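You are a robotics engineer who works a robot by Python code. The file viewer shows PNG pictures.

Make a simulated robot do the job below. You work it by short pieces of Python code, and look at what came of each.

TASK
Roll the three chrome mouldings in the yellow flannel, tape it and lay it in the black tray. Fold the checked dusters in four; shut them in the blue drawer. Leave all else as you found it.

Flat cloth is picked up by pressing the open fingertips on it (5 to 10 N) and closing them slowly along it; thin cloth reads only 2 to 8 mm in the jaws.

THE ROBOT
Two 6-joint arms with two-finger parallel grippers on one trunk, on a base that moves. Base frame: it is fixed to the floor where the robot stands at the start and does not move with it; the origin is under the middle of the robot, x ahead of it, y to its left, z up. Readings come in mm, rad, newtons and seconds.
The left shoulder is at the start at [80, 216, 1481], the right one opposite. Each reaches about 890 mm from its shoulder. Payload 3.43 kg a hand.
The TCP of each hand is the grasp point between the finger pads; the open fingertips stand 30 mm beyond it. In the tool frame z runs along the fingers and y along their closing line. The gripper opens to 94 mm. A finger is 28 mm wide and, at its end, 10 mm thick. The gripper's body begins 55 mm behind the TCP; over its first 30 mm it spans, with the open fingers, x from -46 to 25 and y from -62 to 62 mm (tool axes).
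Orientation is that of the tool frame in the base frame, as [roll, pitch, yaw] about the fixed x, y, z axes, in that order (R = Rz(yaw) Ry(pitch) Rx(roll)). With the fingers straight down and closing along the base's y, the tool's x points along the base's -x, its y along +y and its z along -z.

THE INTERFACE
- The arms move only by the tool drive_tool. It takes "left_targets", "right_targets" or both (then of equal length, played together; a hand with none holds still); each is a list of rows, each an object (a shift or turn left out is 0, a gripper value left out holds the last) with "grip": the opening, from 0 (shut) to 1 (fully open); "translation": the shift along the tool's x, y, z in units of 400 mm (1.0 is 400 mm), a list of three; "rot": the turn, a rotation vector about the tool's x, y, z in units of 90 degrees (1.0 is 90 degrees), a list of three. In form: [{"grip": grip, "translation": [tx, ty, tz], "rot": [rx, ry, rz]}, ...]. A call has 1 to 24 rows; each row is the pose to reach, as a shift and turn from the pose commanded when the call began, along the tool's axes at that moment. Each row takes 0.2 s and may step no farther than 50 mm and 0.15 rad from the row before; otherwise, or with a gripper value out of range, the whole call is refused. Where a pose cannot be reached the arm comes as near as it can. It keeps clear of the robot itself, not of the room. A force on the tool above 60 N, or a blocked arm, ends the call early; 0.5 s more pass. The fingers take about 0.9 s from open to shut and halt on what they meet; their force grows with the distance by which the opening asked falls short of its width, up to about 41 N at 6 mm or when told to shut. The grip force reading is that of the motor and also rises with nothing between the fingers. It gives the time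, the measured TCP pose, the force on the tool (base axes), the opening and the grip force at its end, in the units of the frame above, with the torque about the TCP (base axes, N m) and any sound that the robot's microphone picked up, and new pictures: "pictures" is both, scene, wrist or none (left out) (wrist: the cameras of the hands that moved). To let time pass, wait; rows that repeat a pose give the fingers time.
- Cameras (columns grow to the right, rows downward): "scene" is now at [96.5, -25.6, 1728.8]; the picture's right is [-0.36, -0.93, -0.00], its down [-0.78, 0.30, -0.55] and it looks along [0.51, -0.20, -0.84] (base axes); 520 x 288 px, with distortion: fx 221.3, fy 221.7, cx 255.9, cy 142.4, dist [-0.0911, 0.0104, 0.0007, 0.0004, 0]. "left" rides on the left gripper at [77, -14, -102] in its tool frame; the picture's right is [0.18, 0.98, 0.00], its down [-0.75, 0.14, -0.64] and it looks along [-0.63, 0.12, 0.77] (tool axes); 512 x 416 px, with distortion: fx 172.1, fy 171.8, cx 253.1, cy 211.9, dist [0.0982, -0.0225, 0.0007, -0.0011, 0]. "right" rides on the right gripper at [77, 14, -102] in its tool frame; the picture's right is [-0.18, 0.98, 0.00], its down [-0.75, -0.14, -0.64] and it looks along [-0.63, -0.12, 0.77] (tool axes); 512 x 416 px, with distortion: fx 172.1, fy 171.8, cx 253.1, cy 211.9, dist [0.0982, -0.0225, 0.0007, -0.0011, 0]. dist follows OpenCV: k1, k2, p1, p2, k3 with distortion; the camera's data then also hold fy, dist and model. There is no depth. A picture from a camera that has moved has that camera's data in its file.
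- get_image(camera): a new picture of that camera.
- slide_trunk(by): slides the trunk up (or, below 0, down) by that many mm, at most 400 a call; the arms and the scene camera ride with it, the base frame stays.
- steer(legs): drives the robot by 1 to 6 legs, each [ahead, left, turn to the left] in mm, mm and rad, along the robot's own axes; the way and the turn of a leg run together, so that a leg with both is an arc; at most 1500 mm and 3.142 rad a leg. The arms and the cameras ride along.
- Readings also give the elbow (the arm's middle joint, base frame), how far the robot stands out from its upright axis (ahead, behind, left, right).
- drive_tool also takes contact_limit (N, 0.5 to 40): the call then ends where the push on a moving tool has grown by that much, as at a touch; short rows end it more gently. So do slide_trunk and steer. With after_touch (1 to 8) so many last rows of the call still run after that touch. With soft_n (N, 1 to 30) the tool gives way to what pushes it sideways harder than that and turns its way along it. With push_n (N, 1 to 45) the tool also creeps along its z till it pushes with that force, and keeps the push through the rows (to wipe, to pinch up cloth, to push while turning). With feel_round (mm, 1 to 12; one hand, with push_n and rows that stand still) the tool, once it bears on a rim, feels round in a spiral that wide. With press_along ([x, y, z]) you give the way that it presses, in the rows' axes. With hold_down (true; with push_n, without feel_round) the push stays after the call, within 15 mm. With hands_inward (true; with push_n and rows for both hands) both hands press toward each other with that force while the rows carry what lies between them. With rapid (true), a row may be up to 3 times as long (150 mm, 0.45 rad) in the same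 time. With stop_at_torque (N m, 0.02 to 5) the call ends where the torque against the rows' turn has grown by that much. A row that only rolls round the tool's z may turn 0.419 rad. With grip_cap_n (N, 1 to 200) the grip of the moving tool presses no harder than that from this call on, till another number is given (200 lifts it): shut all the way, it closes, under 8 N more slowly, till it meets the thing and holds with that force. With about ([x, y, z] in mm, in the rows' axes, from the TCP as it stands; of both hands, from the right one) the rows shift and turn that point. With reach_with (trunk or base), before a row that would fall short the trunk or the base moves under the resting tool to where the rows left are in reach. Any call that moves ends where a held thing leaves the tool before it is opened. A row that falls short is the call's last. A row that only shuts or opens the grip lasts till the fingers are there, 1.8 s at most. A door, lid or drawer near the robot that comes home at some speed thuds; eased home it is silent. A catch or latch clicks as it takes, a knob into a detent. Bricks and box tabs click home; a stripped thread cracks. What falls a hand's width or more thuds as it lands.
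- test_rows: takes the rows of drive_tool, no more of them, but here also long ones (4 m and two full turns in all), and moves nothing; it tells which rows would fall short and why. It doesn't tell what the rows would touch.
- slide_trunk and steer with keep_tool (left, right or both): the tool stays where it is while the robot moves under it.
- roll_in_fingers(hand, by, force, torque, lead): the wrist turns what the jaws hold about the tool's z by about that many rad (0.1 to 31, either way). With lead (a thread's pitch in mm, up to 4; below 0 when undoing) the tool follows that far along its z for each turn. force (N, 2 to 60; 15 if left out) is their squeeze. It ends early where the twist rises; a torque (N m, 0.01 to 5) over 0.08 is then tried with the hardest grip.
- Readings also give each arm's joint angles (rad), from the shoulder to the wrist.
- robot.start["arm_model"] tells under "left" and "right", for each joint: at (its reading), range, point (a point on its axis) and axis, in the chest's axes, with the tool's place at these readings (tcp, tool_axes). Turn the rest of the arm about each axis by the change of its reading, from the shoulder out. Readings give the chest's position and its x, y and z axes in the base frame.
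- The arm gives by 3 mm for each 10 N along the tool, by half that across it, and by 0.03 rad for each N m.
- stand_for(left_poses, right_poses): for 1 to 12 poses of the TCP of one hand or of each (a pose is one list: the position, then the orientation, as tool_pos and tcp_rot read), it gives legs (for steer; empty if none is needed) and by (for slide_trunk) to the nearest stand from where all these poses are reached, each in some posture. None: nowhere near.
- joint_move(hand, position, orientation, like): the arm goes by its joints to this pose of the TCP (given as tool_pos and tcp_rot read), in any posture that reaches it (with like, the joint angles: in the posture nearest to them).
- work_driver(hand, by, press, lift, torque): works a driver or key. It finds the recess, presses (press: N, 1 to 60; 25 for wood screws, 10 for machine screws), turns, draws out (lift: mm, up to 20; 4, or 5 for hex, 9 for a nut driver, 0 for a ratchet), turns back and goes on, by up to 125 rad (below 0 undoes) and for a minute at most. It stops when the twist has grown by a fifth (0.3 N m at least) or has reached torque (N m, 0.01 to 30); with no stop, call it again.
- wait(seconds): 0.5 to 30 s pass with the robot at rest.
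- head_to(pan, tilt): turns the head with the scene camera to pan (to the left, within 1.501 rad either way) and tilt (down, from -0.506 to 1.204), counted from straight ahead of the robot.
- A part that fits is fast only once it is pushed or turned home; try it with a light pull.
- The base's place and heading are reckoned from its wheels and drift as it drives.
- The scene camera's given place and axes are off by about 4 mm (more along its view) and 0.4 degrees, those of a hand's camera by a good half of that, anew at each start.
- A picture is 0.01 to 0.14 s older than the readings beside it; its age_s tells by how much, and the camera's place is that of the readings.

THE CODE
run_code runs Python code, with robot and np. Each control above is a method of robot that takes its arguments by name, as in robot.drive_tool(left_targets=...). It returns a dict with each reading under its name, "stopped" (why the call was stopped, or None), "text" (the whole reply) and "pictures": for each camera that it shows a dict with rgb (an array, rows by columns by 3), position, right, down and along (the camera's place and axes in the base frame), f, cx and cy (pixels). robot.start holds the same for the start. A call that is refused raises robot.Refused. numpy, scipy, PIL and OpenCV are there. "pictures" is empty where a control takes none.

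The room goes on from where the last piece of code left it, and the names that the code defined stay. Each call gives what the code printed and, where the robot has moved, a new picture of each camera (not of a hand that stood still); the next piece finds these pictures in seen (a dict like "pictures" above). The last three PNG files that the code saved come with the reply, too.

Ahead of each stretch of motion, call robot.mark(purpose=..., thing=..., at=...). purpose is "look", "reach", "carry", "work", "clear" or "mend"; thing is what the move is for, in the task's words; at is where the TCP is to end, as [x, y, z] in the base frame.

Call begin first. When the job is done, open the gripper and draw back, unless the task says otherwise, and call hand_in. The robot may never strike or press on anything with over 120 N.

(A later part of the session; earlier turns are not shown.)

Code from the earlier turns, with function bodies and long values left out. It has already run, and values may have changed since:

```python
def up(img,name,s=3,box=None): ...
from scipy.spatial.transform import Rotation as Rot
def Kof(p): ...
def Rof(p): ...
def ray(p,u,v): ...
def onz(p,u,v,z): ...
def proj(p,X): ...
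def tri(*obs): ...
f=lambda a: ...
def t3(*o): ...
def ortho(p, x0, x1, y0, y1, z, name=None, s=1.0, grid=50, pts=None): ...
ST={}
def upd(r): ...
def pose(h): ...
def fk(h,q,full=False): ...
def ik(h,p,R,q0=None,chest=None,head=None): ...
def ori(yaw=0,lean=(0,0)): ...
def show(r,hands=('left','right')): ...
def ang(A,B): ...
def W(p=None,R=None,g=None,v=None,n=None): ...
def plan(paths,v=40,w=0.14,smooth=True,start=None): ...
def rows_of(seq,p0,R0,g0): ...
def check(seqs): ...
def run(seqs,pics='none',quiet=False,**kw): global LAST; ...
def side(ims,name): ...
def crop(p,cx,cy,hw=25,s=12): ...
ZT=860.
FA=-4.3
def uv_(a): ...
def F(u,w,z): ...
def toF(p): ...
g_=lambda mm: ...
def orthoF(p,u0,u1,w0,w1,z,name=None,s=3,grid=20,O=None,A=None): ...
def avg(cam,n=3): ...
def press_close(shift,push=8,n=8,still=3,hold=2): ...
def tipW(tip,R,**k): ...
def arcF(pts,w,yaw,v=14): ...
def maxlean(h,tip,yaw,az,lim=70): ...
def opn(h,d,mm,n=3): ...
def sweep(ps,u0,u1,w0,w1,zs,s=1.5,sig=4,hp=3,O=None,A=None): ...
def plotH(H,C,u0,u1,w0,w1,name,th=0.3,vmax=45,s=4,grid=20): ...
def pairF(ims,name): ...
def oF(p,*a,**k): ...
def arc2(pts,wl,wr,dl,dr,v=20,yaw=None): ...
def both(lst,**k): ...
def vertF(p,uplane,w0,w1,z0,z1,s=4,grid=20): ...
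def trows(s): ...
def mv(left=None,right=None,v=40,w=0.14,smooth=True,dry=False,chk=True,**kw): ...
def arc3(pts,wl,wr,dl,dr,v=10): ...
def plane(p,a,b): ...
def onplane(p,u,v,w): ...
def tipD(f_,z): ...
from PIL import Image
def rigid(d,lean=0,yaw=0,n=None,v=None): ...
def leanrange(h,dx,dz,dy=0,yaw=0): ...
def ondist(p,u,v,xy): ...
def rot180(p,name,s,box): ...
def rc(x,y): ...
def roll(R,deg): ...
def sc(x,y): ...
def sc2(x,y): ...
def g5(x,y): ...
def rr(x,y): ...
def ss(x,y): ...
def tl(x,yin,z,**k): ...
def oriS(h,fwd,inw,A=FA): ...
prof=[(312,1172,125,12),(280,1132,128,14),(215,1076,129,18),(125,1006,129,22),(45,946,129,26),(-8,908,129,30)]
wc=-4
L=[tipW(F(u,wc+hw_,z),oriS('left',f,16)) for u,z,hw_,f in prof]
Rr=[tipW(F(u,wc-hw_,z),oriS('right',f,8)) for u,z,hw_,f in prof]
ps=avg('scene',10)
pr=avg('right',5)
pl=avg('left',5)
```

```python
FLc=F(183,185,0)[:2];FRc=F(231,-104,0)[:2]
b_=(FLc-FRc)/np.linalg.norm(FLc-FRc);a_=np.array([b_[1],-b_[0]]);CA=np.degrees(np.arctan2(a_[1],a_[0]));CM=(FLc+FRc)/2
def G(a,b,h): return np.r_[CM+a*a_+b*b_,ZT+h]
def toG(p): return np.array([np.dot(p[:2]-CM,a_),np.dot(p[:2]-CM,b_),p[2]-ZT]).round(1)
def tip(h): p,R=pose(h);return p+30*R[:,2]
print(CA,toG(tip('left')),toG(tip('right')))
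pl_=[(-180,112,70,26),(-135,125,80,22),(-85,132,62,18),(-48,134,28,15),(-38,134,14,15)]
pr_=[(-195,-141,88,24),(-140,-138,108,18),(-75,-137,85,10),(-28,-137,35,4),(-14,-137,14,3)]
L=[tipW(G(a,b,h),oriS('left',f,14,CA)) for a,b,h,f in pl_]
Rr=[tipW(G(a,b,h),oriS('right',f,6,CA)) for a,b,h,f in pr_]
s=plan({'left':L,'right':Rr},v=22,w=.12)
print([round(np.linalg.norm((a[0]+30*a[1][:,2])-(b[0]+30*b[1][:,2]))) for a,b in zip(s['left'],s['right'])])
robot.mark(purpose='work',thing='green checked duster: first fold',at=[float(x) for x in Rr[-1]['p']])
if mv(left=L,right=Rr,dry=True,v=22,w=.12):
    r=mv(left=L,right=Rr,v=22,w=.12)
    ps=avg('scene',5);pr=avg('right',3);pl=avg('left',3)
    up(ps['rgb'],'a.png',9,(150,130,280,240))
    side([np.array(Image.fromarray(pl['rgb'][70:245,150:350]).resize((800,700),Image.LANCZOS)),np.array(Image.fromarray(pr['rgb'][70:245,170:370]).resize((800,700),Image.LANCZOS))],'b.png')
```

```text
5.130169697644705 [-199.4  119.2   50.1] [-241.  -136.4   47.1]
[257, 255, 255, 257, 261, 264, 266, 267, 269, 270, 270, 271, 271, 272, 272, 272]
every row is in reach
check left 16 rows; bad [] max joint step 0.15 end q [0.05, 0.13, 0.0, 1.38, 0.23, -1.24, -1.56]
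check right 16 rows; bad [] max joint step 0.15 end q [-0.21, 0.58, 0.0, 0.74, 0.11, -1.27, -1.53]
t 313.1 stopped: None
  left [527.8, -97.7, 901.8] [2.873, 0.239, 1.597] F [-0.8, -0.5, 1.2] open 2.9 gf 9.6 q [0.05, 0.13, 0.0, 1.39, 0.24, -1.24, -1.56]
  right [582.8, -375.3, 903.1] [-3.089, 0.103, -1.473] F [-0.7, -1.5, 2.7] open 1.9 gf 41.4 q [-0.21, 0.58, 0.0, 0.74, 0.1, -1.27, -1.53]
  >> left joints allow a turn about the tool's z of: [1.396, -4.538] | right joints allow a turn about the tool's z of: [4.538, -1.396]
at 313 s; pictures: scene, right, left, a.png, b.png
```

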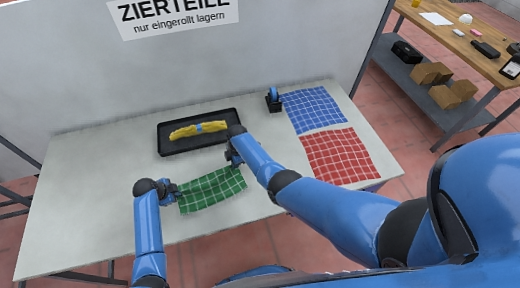

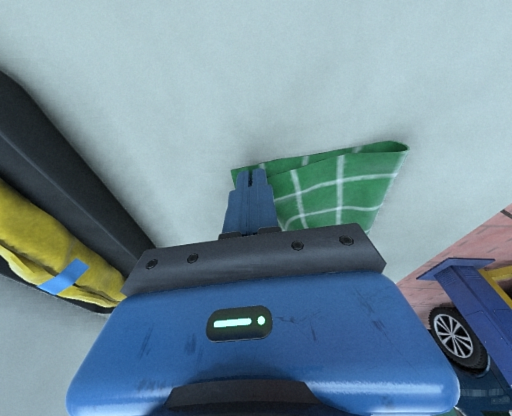

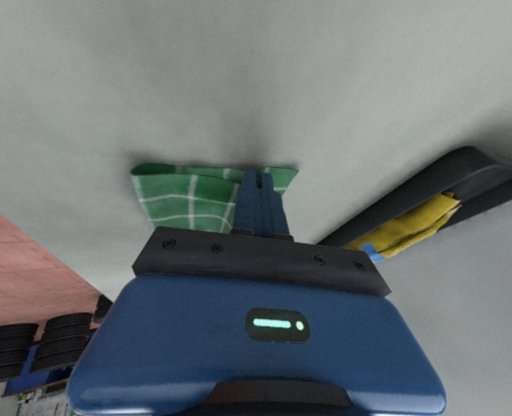

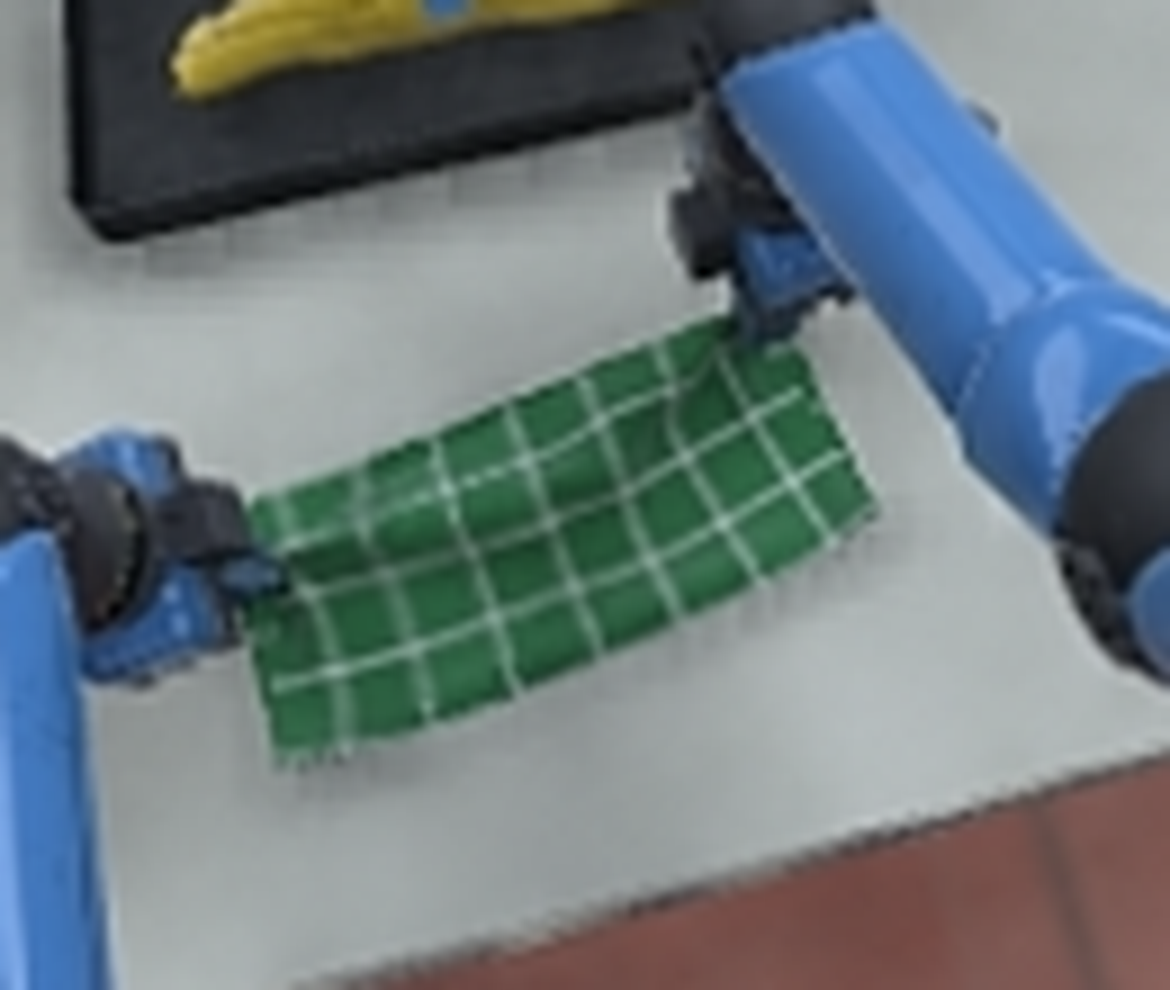

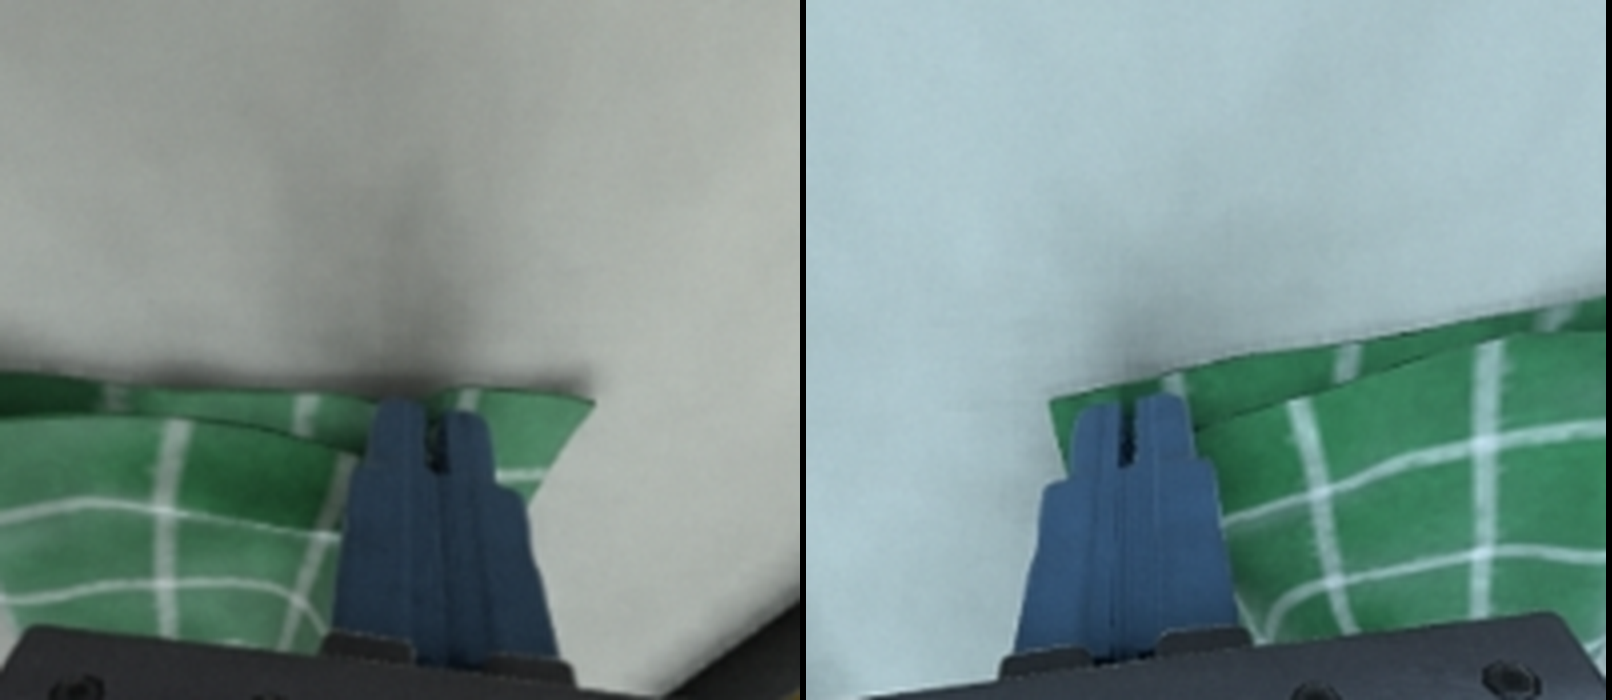

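```python
pL,RL=pose('left');pR,RR=pose('right');a3=np.r_[a_,0];b3=np.r_[b_,0]
robot.mark(purpose='clear',thing='green checked duster',at=[float(x) for x in pL+[0,0,70]])
L=[W(pL+a3*1+[0,0,-3],g=g_(4),n=1),W(pL+a3*22+[0,0,2],g=g_(44),n=4),W(pL+a3*22+[0,0,40],n=2),W(pL+a3*0+b3*10+[0,0,80],n=2)]
Rr=[W(pR+a3*1+[0,0,-4],g=g_(4),n=1),W(pR+a3*18+[0,0,-3],g=g_(34),n=4),W(pR+a3*16+[0,0,40],n=2),W(pR-a3*25-b3*10+[0,0,80],n=2)]
if mv(left=L,right=Rr,dry=True):
    r=mv(left=L,right=Rr)
    ps=avg('scene',5);pr=avg('right',4);pl=avg('left',4)
    up(ps['rgb'],'a.png',9,(150,130,280,240))
    side([np.array(Image.fromarray(pl['rgb'][70:245,130:350]).resize((880,700),Image.LANCZOS)),np.array(Image.fromarray(pr['rgb'][70:245,170:390]).resize((880,700),Image.LANCZOS))],'b.png')
    side([oF(p,-190,40,-190,190,ZT+5,s=1.6,grid=50,O=CM,A=CA) for p in (ps,pl,pr)],'c.png')
```

```text
every row is in reach
check left 9 rows; bad [] max joint step 0.1 end q [0.07, 0.12, 0.0, 1.65, 0.23, -1.5, -1.52]
check right 9 rows; bad [] max joint step 0.21 end q [-0.19, 0.43, 0.0, 1.25, 0.1, -1.62, -1.51]
t 315.5 stopped: None
  left [526.8, -87.5, 981.8] [2.873, 0.239, 1.597] F [-1.0, -0.1, 0.8] open 43.5 gf 0.1 q [0.07, 0.12, 0.0, 1.65, 0.23, -1.5, -1.52]
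  right [559.3, -387.4, 983.0] [-3.087, 0.103, -1.473] F [-1.1, 0.0, 1.7] open 34.6 gf 0.0 q [-0.2, 0.43, 0.0, 1.26, 0.1, -1.62, -1.51]
  >> left joints allow a turn about the tool's z of: [1.396, -4.538] | right joints allow a turn about the tool's z of: [4.363, -1.396]
at 316 s; pictures: scene, right, left, a.png, b.png, c.png
```

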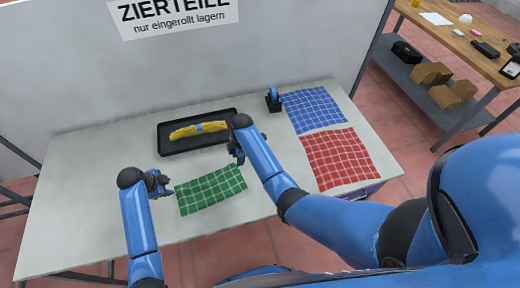

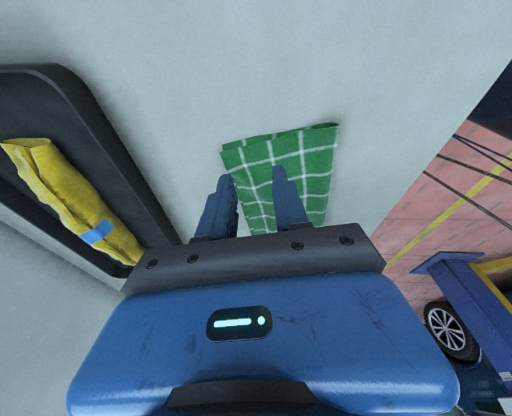

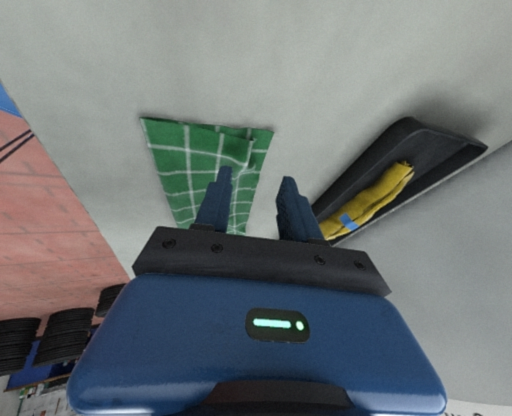

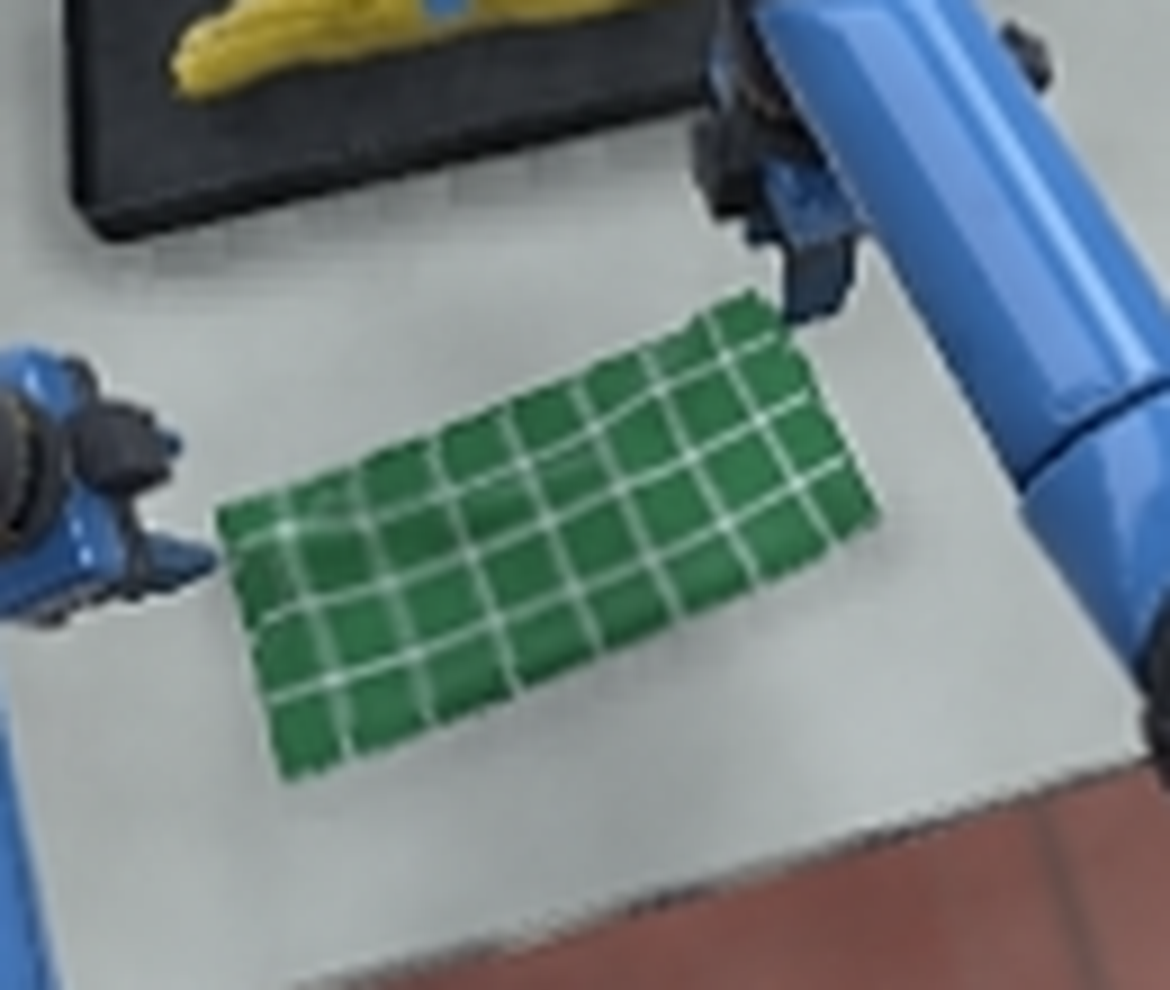

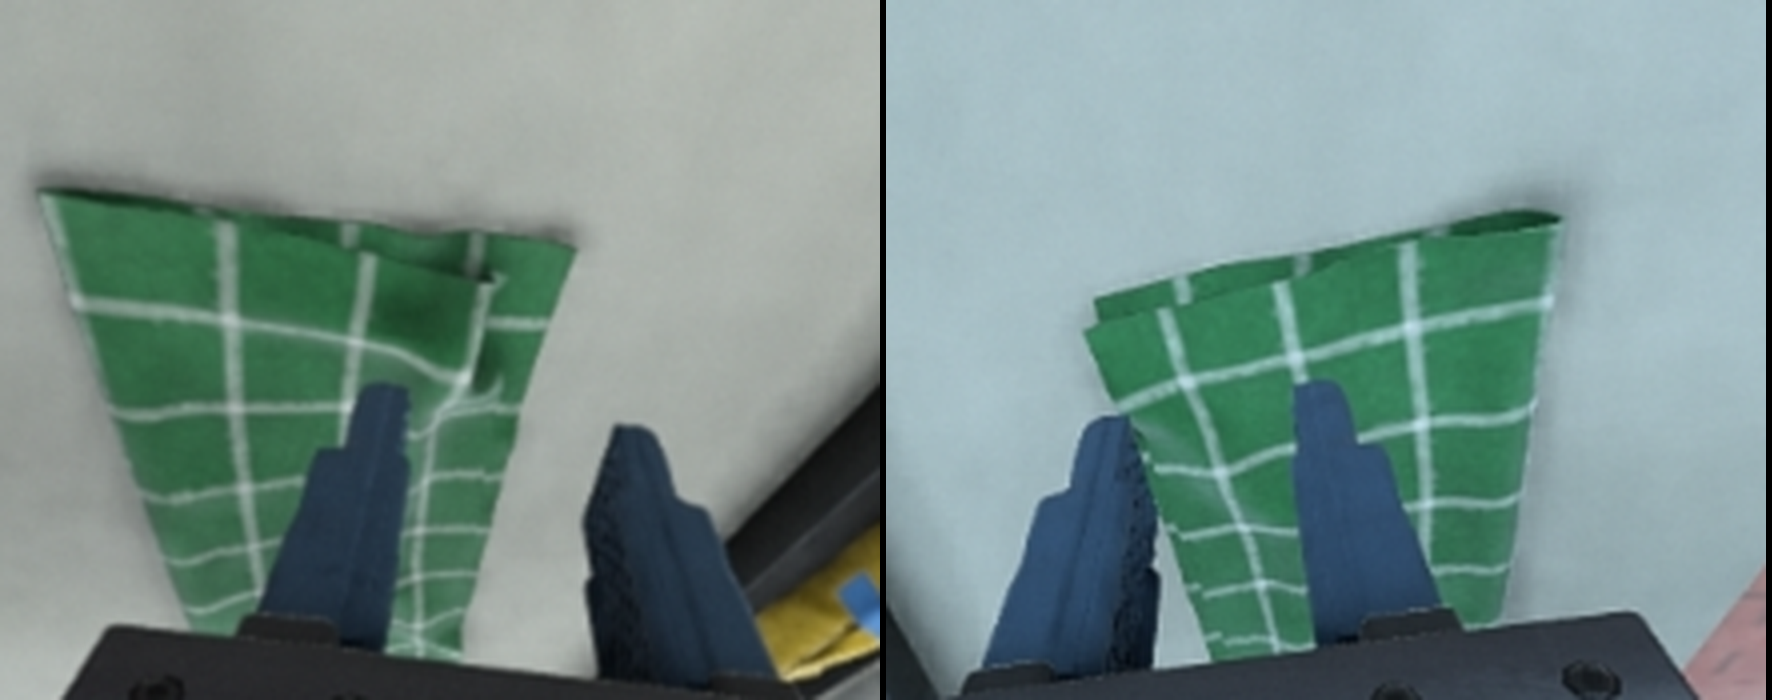

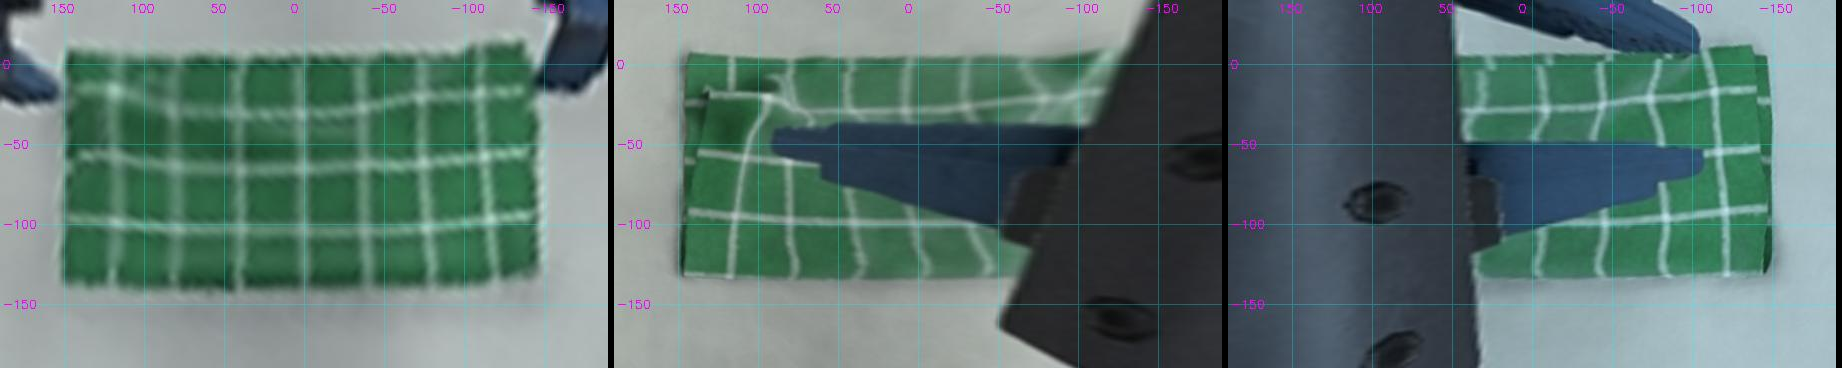

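```python
pl=avg('left',10);ps=avg('scene',8);PL_G9=pl;PS_G9=ps
up(pl['rgb'],'a.png',12,(195,108,290,185))
c=np.array(ST['chest position'])
def oriB(side,fwd=0,A=0):
    """closing along the cloth's b (lateral), camera toward the robot; fingers point side deg to the left, fwd deg ahead"""
    R=Rot.from_euler('x',side,degrees=True).as_matrix()@ori(0)
    R=Rot.from_euler('y',-fwd,degrees=True).as_matrix()@R
    return Rot.from_euler('z',A,degrees=True).as_matrix()@R
print(oriB(30,10)[:,2])
for dz in (0,-60,-80,-100,-120):
    o=[]
    for (a,b,h,sd,fw) in ((-72,140,1,0,0),(-72,120,70,5,5),(-72,60,115,20,10),(-72,0,120,30,10),(-72,-70,95,40,5),(-72,-130,15,50,0)):
        R=oriB(sd,fw,CA);q,e=ik('right',G(a,b,h)-30*R[:,2],R,q0=[-.4,.5,0,1,0,-1.4,0],chest=c+[0,0,dz]);o.append((e,float(q[3]),float(q[5])))
    print(dz,o)
```

```text
[ 0.15038373  0.5        -0.85286853]
0 [(24.7, 0.22, -0.99), (0.0, 0.89, -1.37), (0.0, 1.39, -1.45), (0.0, 1.46, -1.48), (0.0, 1.26, -1.54), (1.5, 0.22, -1.31)]
-60 [(0.0, 0.28, -1.19), (0.0, 1.11, -1.58), (0.0, 1.54, -1.62), (0.0, 1.62, -1.64), (0.0, 1.45, -1.68), (0.0, 0.89, -1.59)]
-80 [(0.0, 0.57, -1.37), (0.0, 1.17, -1.64), (0.0, 1.59, -1.68), (0.0, 1.66, -1.69), (0.0, 1.5, -1.73), (0.0, 1.0, -1.65)]
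-100 [(0.0, 0.7, -1.46), (0.0, 1.22, -1.69), (0.0, 1.63, -1.73), (0.0, 1.7, -1.74), (0.0, 1.55, -1.77), (0.0, 1.09, -1.7)]
-120 [(0.0, 0.8, -1.55), (0.0, 1.27, -1.75), (0.0, 1.66, -1.79), (0.0, 1.74, -1.79), (0.0, 1.6, -1.81), (0.0, 1.17, -1.74)]
at 316 s; pictures: a.png
```

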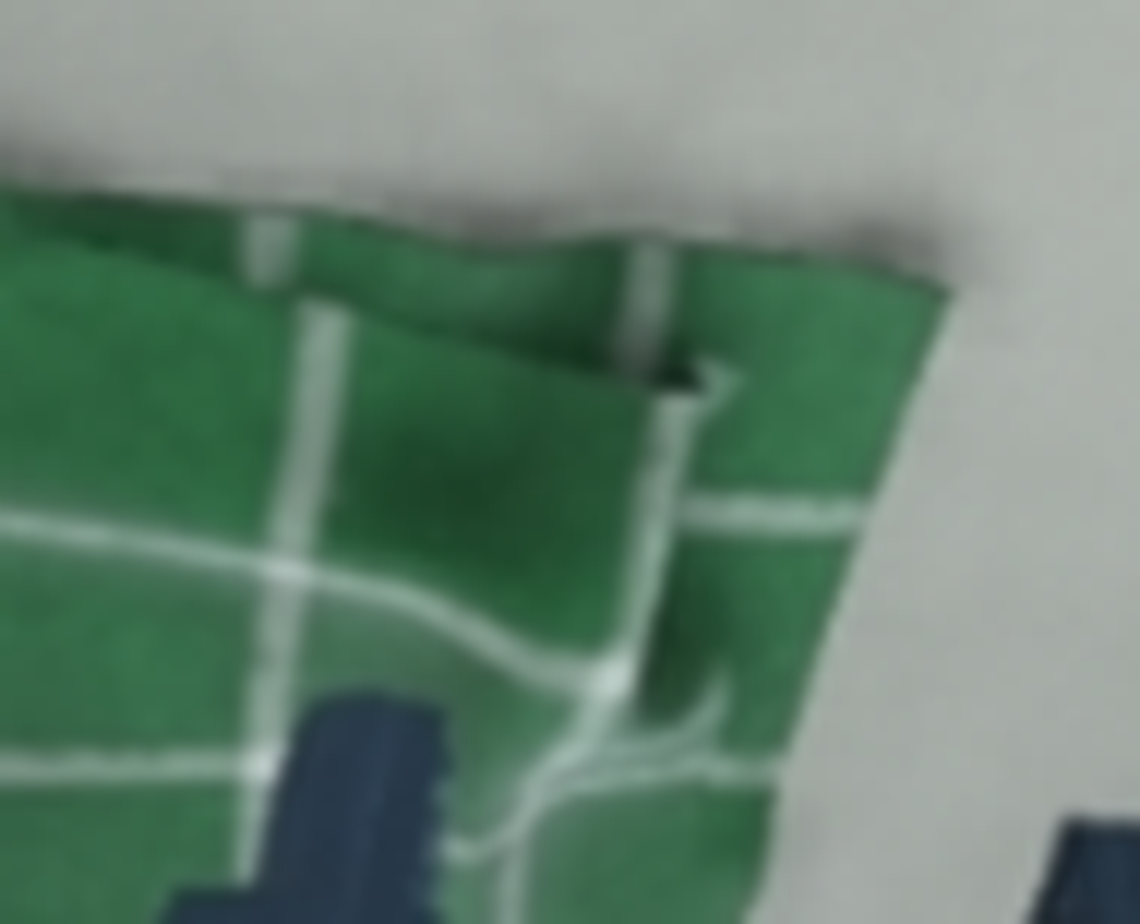

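```python
RP=oriB(0,0,CA)
L=[tipW(G(-80,240,150),oriS('left',22,18,CA)),tipW(G(-110,320,180),oriS('left',25,22,CA))]
Rr=[tipW(G(-60,-30,125),ori(CA+45,(6,30))),tipW(G(-72,138,122),RP,g=g_(40))]
robot.mark(purpose='reach',thing='green checked duster: left end for the second fold',at=[float(x) for x in G(-72,140,31)])
if mv(left=L,right=Rr,dry=True,v=35):
    r=mv(left=L,right=Rr,v=35,quiet=True)
    r=robot.slide_trunk(by=-82);show(r);print(r['chest position'],toG(tip('right')))
    ps=avg('scene',4);pr=avg('right',5);pl=avg('left',5)
    side([oF(p,-160,30,60,200,ZT+3,s=3.5,grid=20,O=CM,A=CA) for p in (pl,pr)],'c.png')
```

```text
every row is in reach
check left 12 rows; bad [] max joint step 0.06 end q [0.69, 0.01, 0.0, 1.99, 0.57, -1.8, -2.02]
check right 12 rows; bad [] max joint step 0.19 end q [-0.75, 0.74, 0.0, 0.82, -0.0, -1.55, 0.61]
t 320.1 stopped: None
  left [434.6, 84.9, 984.2] [2.676, 0.342, 1.491] F [-0.7, 0.9, 1.5] open 43.5 gf 0.1 q [0.69, 0.01, 0.0, 2.0, 0.56, -1.8, -2.02]
  right [501.6, -102.6, 929.6] [-3.138, 0.0, -3.058] F [-0.7, -0.5, 3.8] open 40.3 gf 0.1 q [-0.75, 0.74, 0.0, 0.8, -0.0, -1.55, 0.62]
[-17.6, -263.9, 1420.0] [-71.8 138.4  39.6]
at 320 s; pictures: scene, right, left, c.png
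```

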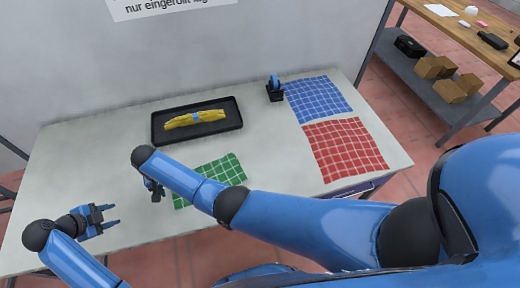

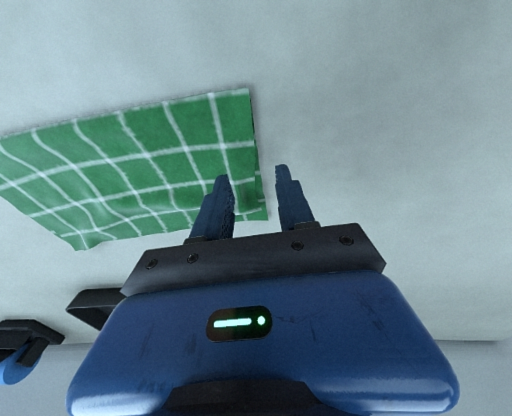

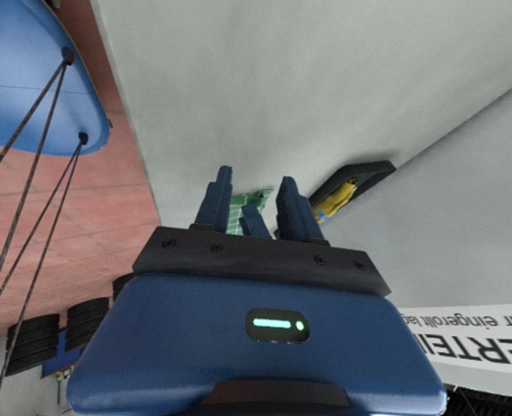

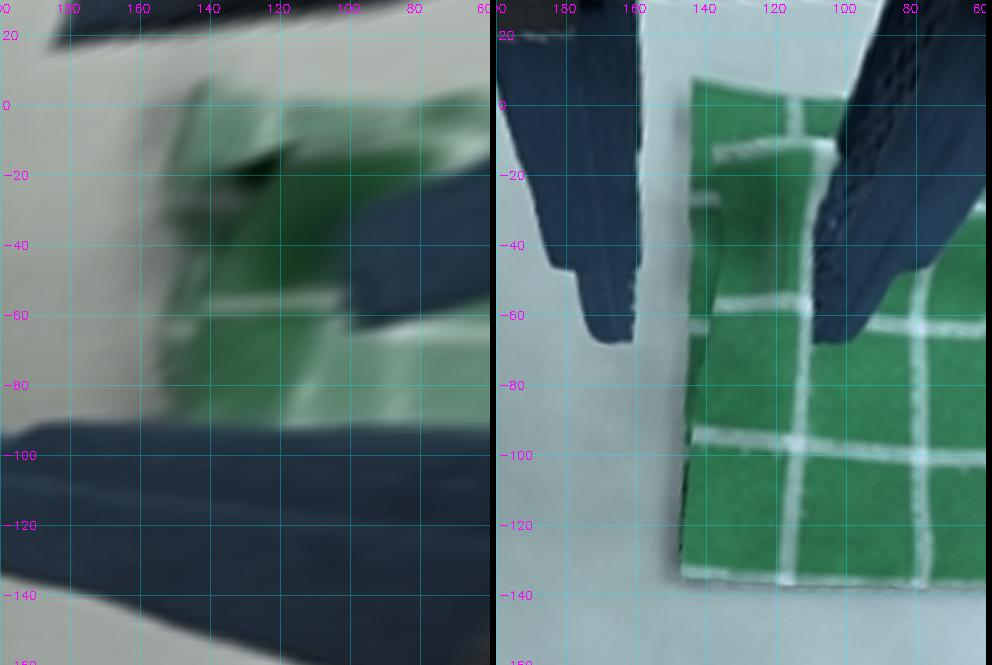

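```python
RP=oriB(-4,0,CA)
r=mv(right=[tipW(G(-70,133,8),RP,g=g_(36),v=16)],quiet=True)
r=press_close({'right':-b3*13},push=8)
ps=avg('scene',3);pr=avg('right',4);pl=avg('left',4);print(toG(tip('right')))
side([np.array(Image.fromarray(pl['rgb'][170:245,215:295]).resize((800,750),Image.LANCZOS)),np.array(Image.fromarray(pr['rgb'][80:245,150:320]).resize((765,742),Image.LANCZOS))],'b.png')
```

```text
t 323.8 stopped: None
  right [506.6, -119.4, 898.1] [-3.075, 0.002, -3.051] F [0.9, -2.3, 14.9] open 1.9 gf 40.6 q [-0.74, 0.8, 0.0, 0.6, -0.06, -1.44, 0.61]
  >> right joints allow a turn about the tool's z of: [2.269, -3.491]
[-68.2 119.3   8.2]
at 324 s; pictures: scene, right, b.png
```

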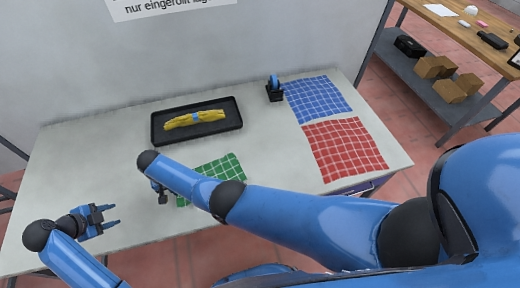

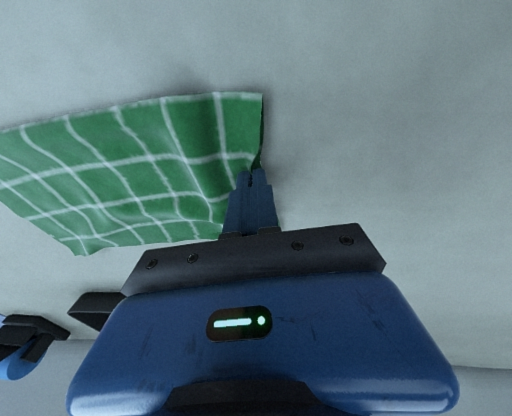

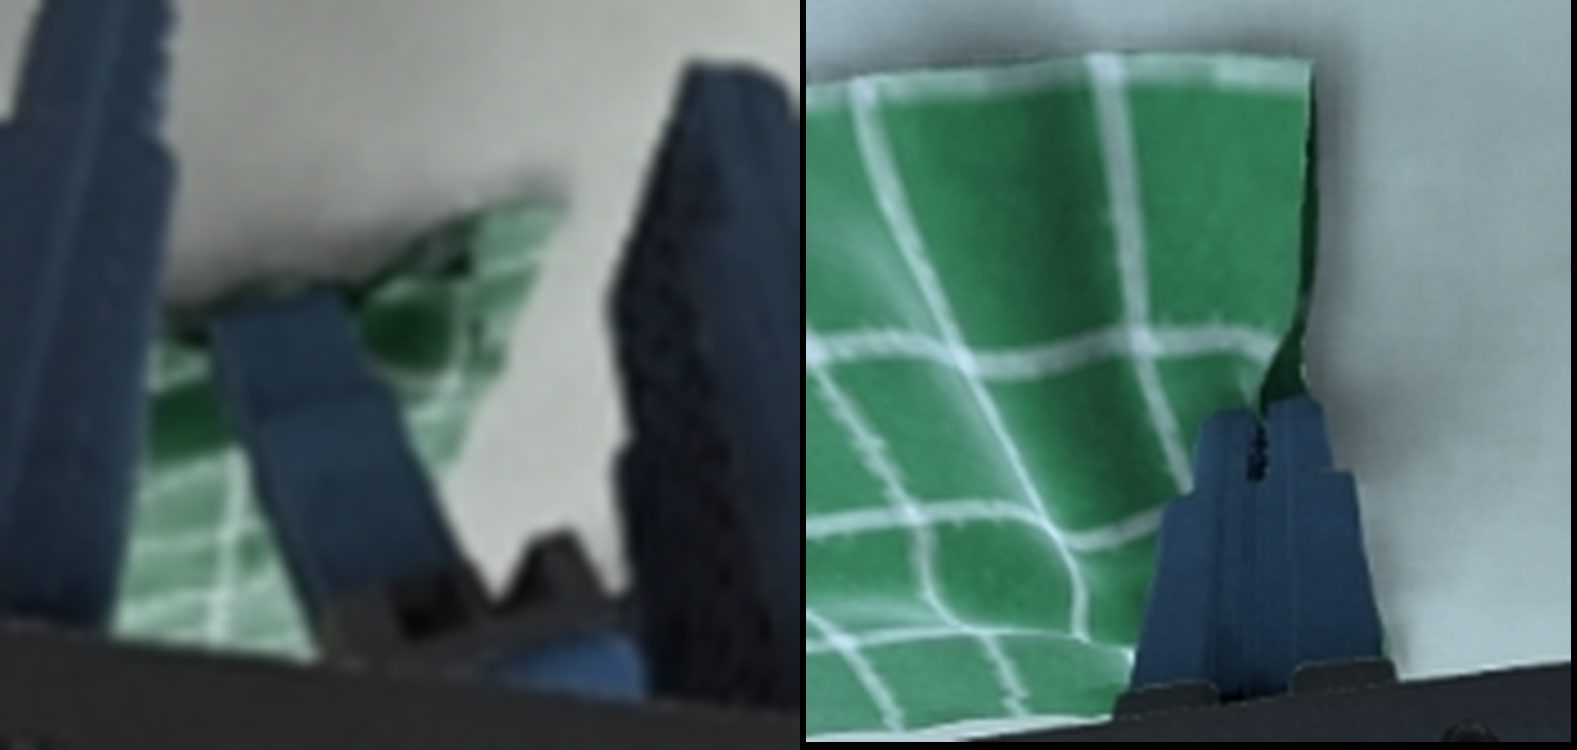

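```python
robot.mark(purpose='work',thing='green checked duster: second fold',at=[float(x) for x in G(-70,115,70)])
r=mv(right=[tipW(G(-69,116,40),RP,v=14)])
ps=avg('scene',3);pr=avg('right',4);pl=avg('left',4);print(toG(tip('right')))
side([np.array(Image.fromarray(pl['rgb'][170:245,215:295]).resize((800,750),Image.LANCZOS)),np.array(Image.fromarray(pr['rgb'][80:245,150:320]).resize((765,742),Image.LANCZOS))],'b.png')
up(ps['rgb'],'a.png',10,(140,140,260,225))
```

```text
t 325.0 stopped: None
  right [504.4, -122.8, 924.1] [-3.07, -0.007, -3.051] F [0.5, -0.8, 1.7] open 1.6 gf 41.1 q [-0.74, 0.74, 0.0, 0.79, -0.06, -1.58, 0.6]
  >> right joints allow a turn about the tool's z of: [2.269, -3.491]
[-71.  116.   34.2]
at 325 s; pictures: scene, right, b.png, a.png
```

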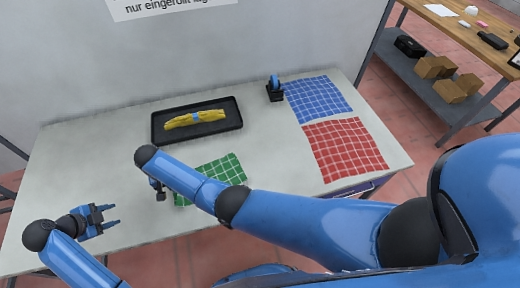

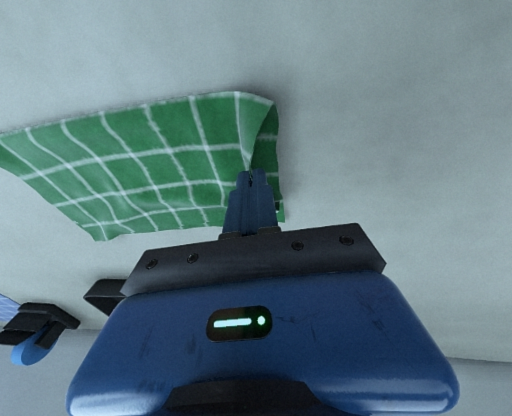

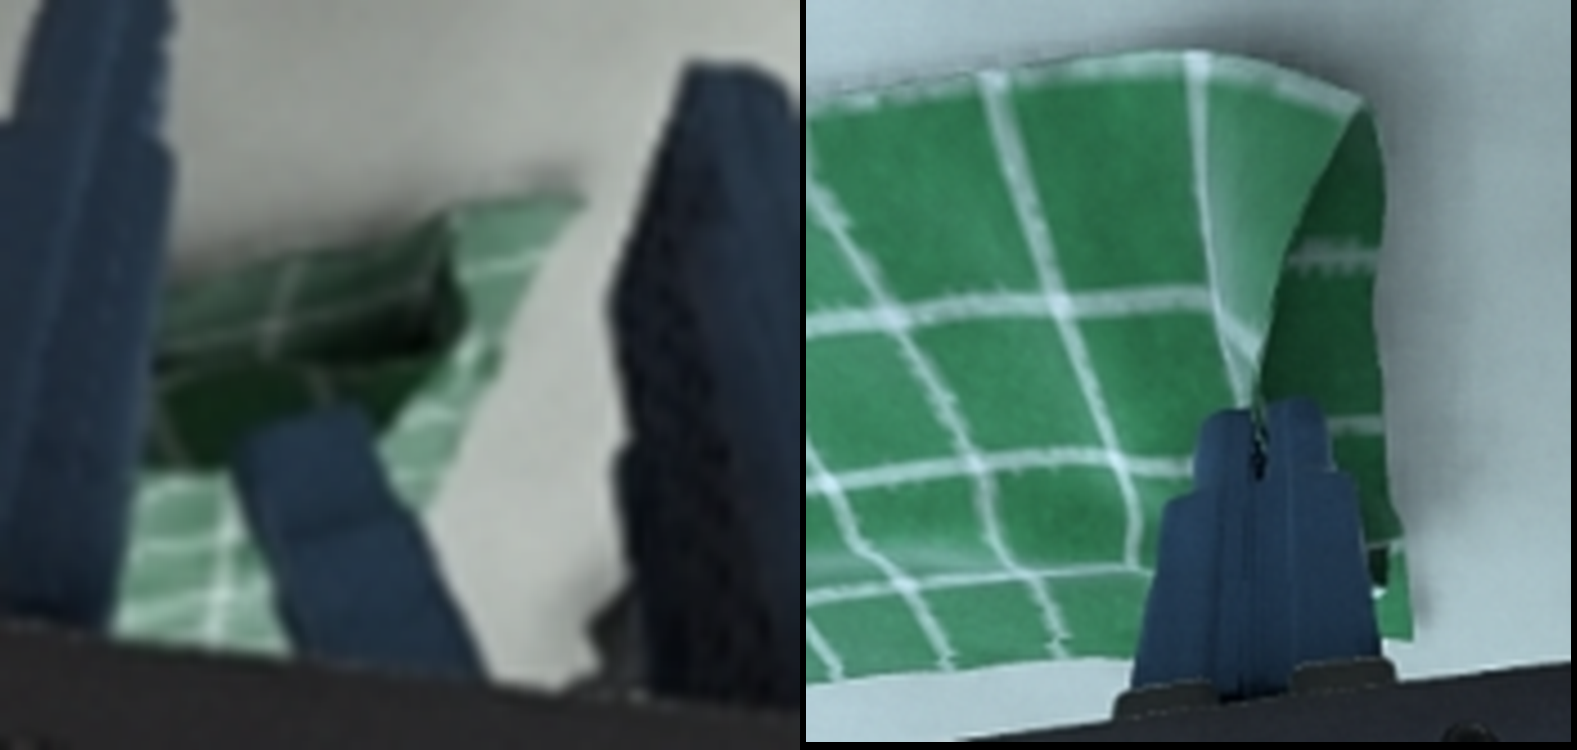

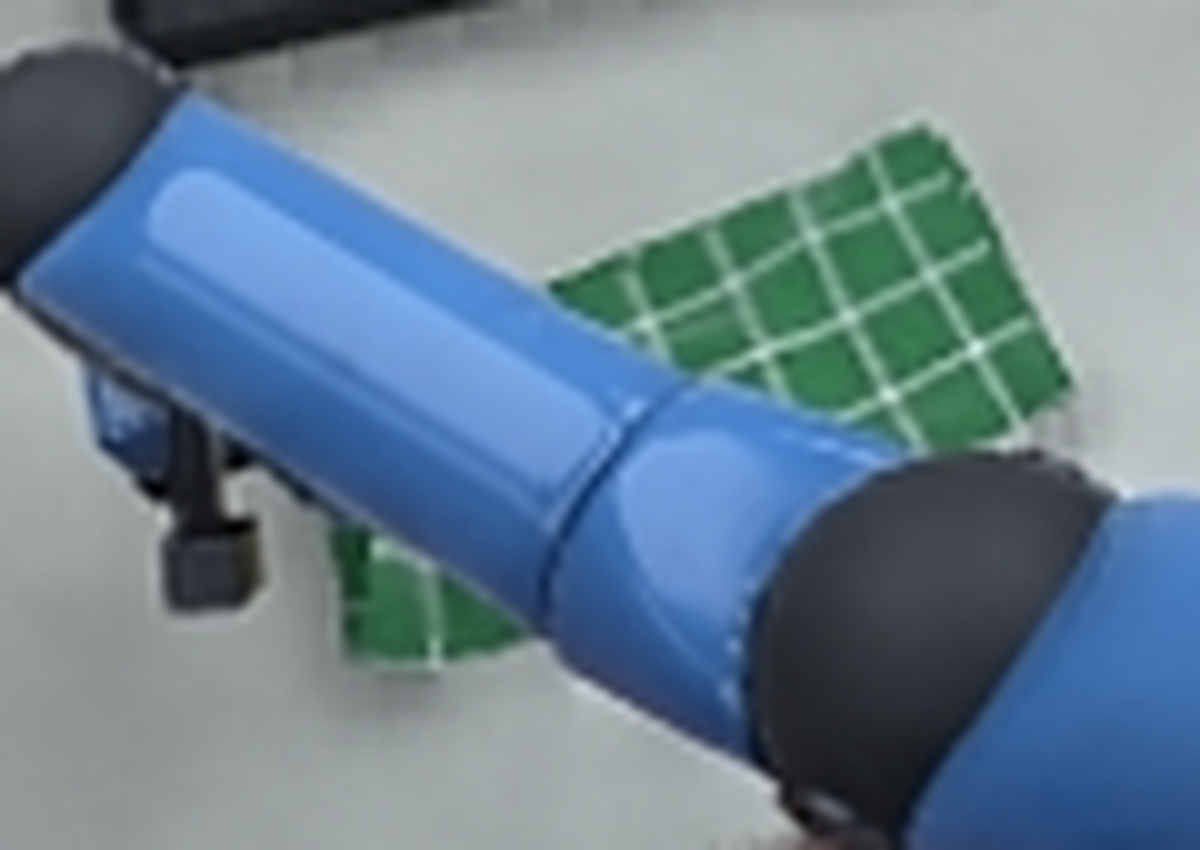

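```python
robot.mark(purpose='mend',thing='green checked duster: take both layers',at=[float(x) for x in G(-70,140,45)])
RT=oriB(-17,0,CA)
r=mv(right=[tipW(G(-73,121,13),RP,v=12),tipW(G(-72,122,12),RP,g=g_(4),n=1),tipW(G(-71,140,14),RP,g=g_(38),n=4),tipW(G(-70,136,30),RT,g=g_(36),n=2)],smooth=False)
ps=avg('scene',3);pr=avg('right',5);pl=avg('left',5);print(toG(tip('right')))
side([np.array(Image.fromarray(pl['rgb'][170:245,215:295]).resize((800,750),Image.LANCZOS)),np.array(Image.fromarray(pr['rgb'][80:245,150:320]).resize((765,742),Image.LANCZOS))],'b.png')
side([oF(p,-160,30,60,200,ZT+3,s=3.5,grid=20,O=CM,A=CA) for p in (pl,pr)],'c.png')
```

```text
Traceback (most recent call last):
  File "code132", line 3, in <module>
    r=mv(right=[tipW(G(-73,121,13),RP,v=12),tipW(G(-72,122,12),RP,g=g_(4),n=1),tipW(G(-71,140,14),RP,g=g_(38),n=4),tipW(G(-70,136,30),RT,g=g_(36),n=2)],smooth=False)
  File "code47", line 11, in mv
    if 'would fall short' in t: raise RuntimeError(t)
                                ^^^^^^^^^^^^^^^^^^^^^
RuntimeError: right hand would fall short: row 9 (row 9: the arm is stretched; short by 8.0 mm and 0.14 rad; the last pose is in reach with the trunk moved by -50.0 mm; with reach_with the robot looks for a place from which the rows are in reach)
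at 325 s; pictures: scene
```

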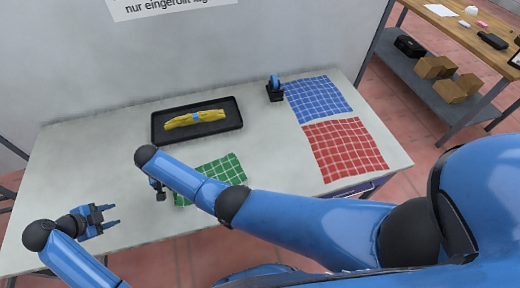

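```python
c=np.array(ST['chest position']);print(c,toG(tip('left')))
for dz in (-40,-60,-80,-100):
    o=[]
    for (a,b,h,sd,fw) in ((-70,134,4,-17,0),(-70,120,70,-5,8),(-72,60,115,15,12),(-72,0,120,30,12),(-72,-70,95,40,8),(-72,-130,15,50,0)):
        R=oriB(sd,fw,CA);q,e=ik('right',G(a,b,h)-30*R[:,2],R,q0=[-.4,.5,0,1,0,-1.4,0],chest=c+[0,0,dz]);o.append((e,float(q[3]),float(q[5])))
    print(dz,o,ik('left',*pose('left'),chest=c+[0,0,dz]))
```

```text
[ -17.7 -263.9 1420. ] [-110.2  320.1   98.5]
-40 [(6.9, 0.22, -1.42), (0.0, 1.18, -1.77), (0.0, 1.67, -1.8), (0.0, 1.76, -1.77), (0.0, 1.64, -1.79), (0.0, 1.17, -1.74)] (array([ 0.69,  0.05,  0.  ,  2.08,  0.58, -1.9 , -1.95]), 0.0)
-60 [(1.1, 0.22, -1.47), (0.0, 1.23, -1.83), (0.0, 1.7, -1.86), (0.0, 1.8, -1.82), (0.0, 1.68, -1.83), (0.0, 1.24, -1.79)] (array([ 0.69,  0.08,  0.  ,  2.12,  0.6 , -1.96, -1.91]), 0.0)
-80 [(0.0, 0.49, -1.64), (0.0, 1.26, -1.88), (0.0, 1.73, -1.91), (0.0, 1.83, -1.87), (0.0, 1.71, -1.87), (0.0, 1.31, -1.83)] (array([ 0.69,  0.1 ,  0.  ,  2.15,  0.61, -2.01, -1.87]), 0.8)
-100 [(0.0, 0.61, -1.73), (0.0, 1.3, -1.93), (0.0, 1.75, -1.96), (0.0, 1.85, -1.91), (0.0, 1.75, -1.91), (0.0, 1.36, -1.87)] (array([ 0.69,  0.11,  0.  ,  2.19,  0.63, -2.01, -1.84]), 9.8)
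at 325 s; pictures: none, as the robot has not moved
```

```python
for (a,b,h,sd,fw) in ((-70,134,4,-17,0),(-70,120,70,-10,8),(-70,120,70,-10,15),(-72,60,115,0,15),(-72,60,115,0,22),(-72,0,120,8,15),(-72,-70,95,15,8),(-72,-130,15,10,0),(-72,-130,15,20,0),(-72,-130,15,25,5),(-72,-130,15,30,10),(-72,-130,15,35,15)):
    R=oriB(sd,fw,CA);q,e=ik('left',G(a,b,h)-30*R[:,2],R,q0=[0,.3,0,1.4,0,-1.4,0]);print((a,b,h,sd,fw),e,q)
```

```text
(-70, 134, 4, -17, 0) 0.0 [ 0.08  0.19  0.    1.55  0.3  -1.72  0.1 ]
(-70, 120, 70, -10, 8) 0.0 [-0.03  0.15  0.    1.82  0.15 -1.81  0.2 ]
(-70, 120, 70, -10, 15) 0.0 [-0.04  0.08  0.    1.9   0.13 -1.69  0.19]
(-72, 60, 115, 0, 15) 0.0 [-0.3   0.2   0.    1.91 -0.11 -1.87  0.39]
(-72, 60, 115, 0, 22) 0.0 [-0.33  0.12  0.    1.97 -0.17 -1.75  0.4 ]
(-72, 0, 120, 8, 15) 0.0 [-0.48  0.32  0.    1.74 -0.28 -1.92  0.52]
(-72, -70, 95, 15, 8) 0.0 [-0.6   0.53  0.    1.33 -0.3  -1.92  0.66]
(-72, -130, 15, 10, 0) 0.0 [-0.62  0.73  0.    0.75 -0.13 -1.6   0.76]
(-72, -130, 15, 20, 0) 3.9 [-0.66  0.98  0.    0.22 -0.24 -1.44  0.86]
(-72, -130, 15, 25, 5) 7.6 [-0.71  0.97  0.    0.22 -0.35 -1.45  0.95]
(-72, -130, 15, 30, 10) 13.4 [-0.75  0.95  0.    0.22 -0.45 -1.46  1.04]
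(-72, -130, 15, 35, 15) 21.3 [-0.78  0.94  0.    0.22 -0.54 -1.48  1.12]
at 325 s; pictures: none, as the robot has not moved
```

```python
RT=oriB(-17,0,CA)
Rr=[tipW(G(-73,121,13),RP,v=12),tipW(G(-72,122,12),RP,g=g_(4),n=1),tipW(G(-71,140,14),RP,g=g_(38),n=4),tipW(G(-70,135,55),RP,n=2),tipW(G(-80,-60,110),ori(CA+35,(18,30))),tipW(G(-90,-260,100),oriS('right',14,12,CA)),W(n=1)]
L=[W(),W(),W(),W(),tipW(G(-100,280,90),ori(CA-50,(28,-60))),tipW(G(-75,170,65),RT,g=g_(36)),tipW(G(-70,140,36),RT,v=20)]
if mv(left=L,right=Rr,dry=True):
    r=mv(left=L,right=Rr)
    ps=avg('scene',3);pr=avg('right',5);pl=avg('left',5);print(toG(tip('left')))
    up(pl['rgb'],'b.png',5,(130,70,330,245))
    side([oF(p,-160,30,60,200,ZT+3,s=3.5,grid=20,O=CM,A=CA) for p in (pl,ps)],'c.png')
```

```text
every row is in reach
check left 26 rows; bad [] max joint step 0.17 end q [0.09, 0.2, 0.0, 1.64, 0.31, -1.81, 0.12]
check right 26 rows; bad [] max joint step 0.24 end q [0.12, 0.24, 0.0, 1.79, 0.27, -1.83, -1.76]
t 331.7 stopped: None
  left [502.3, -92.6, 924.5] [-2.845, 0.002, -3.047] F [0.1, 0.3, 1.2] open 36.5 gf 0.1 q [0.09, 0.2, 0.0, 1.64, 0.3, -1.81, 0.13]
  right [513.4, -507.4, 988.5] [-2.894, 0.203, -1.429] F [-1.8, -0.7, 4.0] open 37.8 gf 0.1 q [0.12, 0.24, 0.0, 1.79, 0.27, -1.83, -1.76]
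  >> left joints allow a turn about the tool's z of: [3.142, -2.793] | right joints allow a turn about the tool's z of: [4.712, -1.222]
[-70.1 139.6  35.8]
at 332 s; pictures: scene, right, left, b.png, c.png
```

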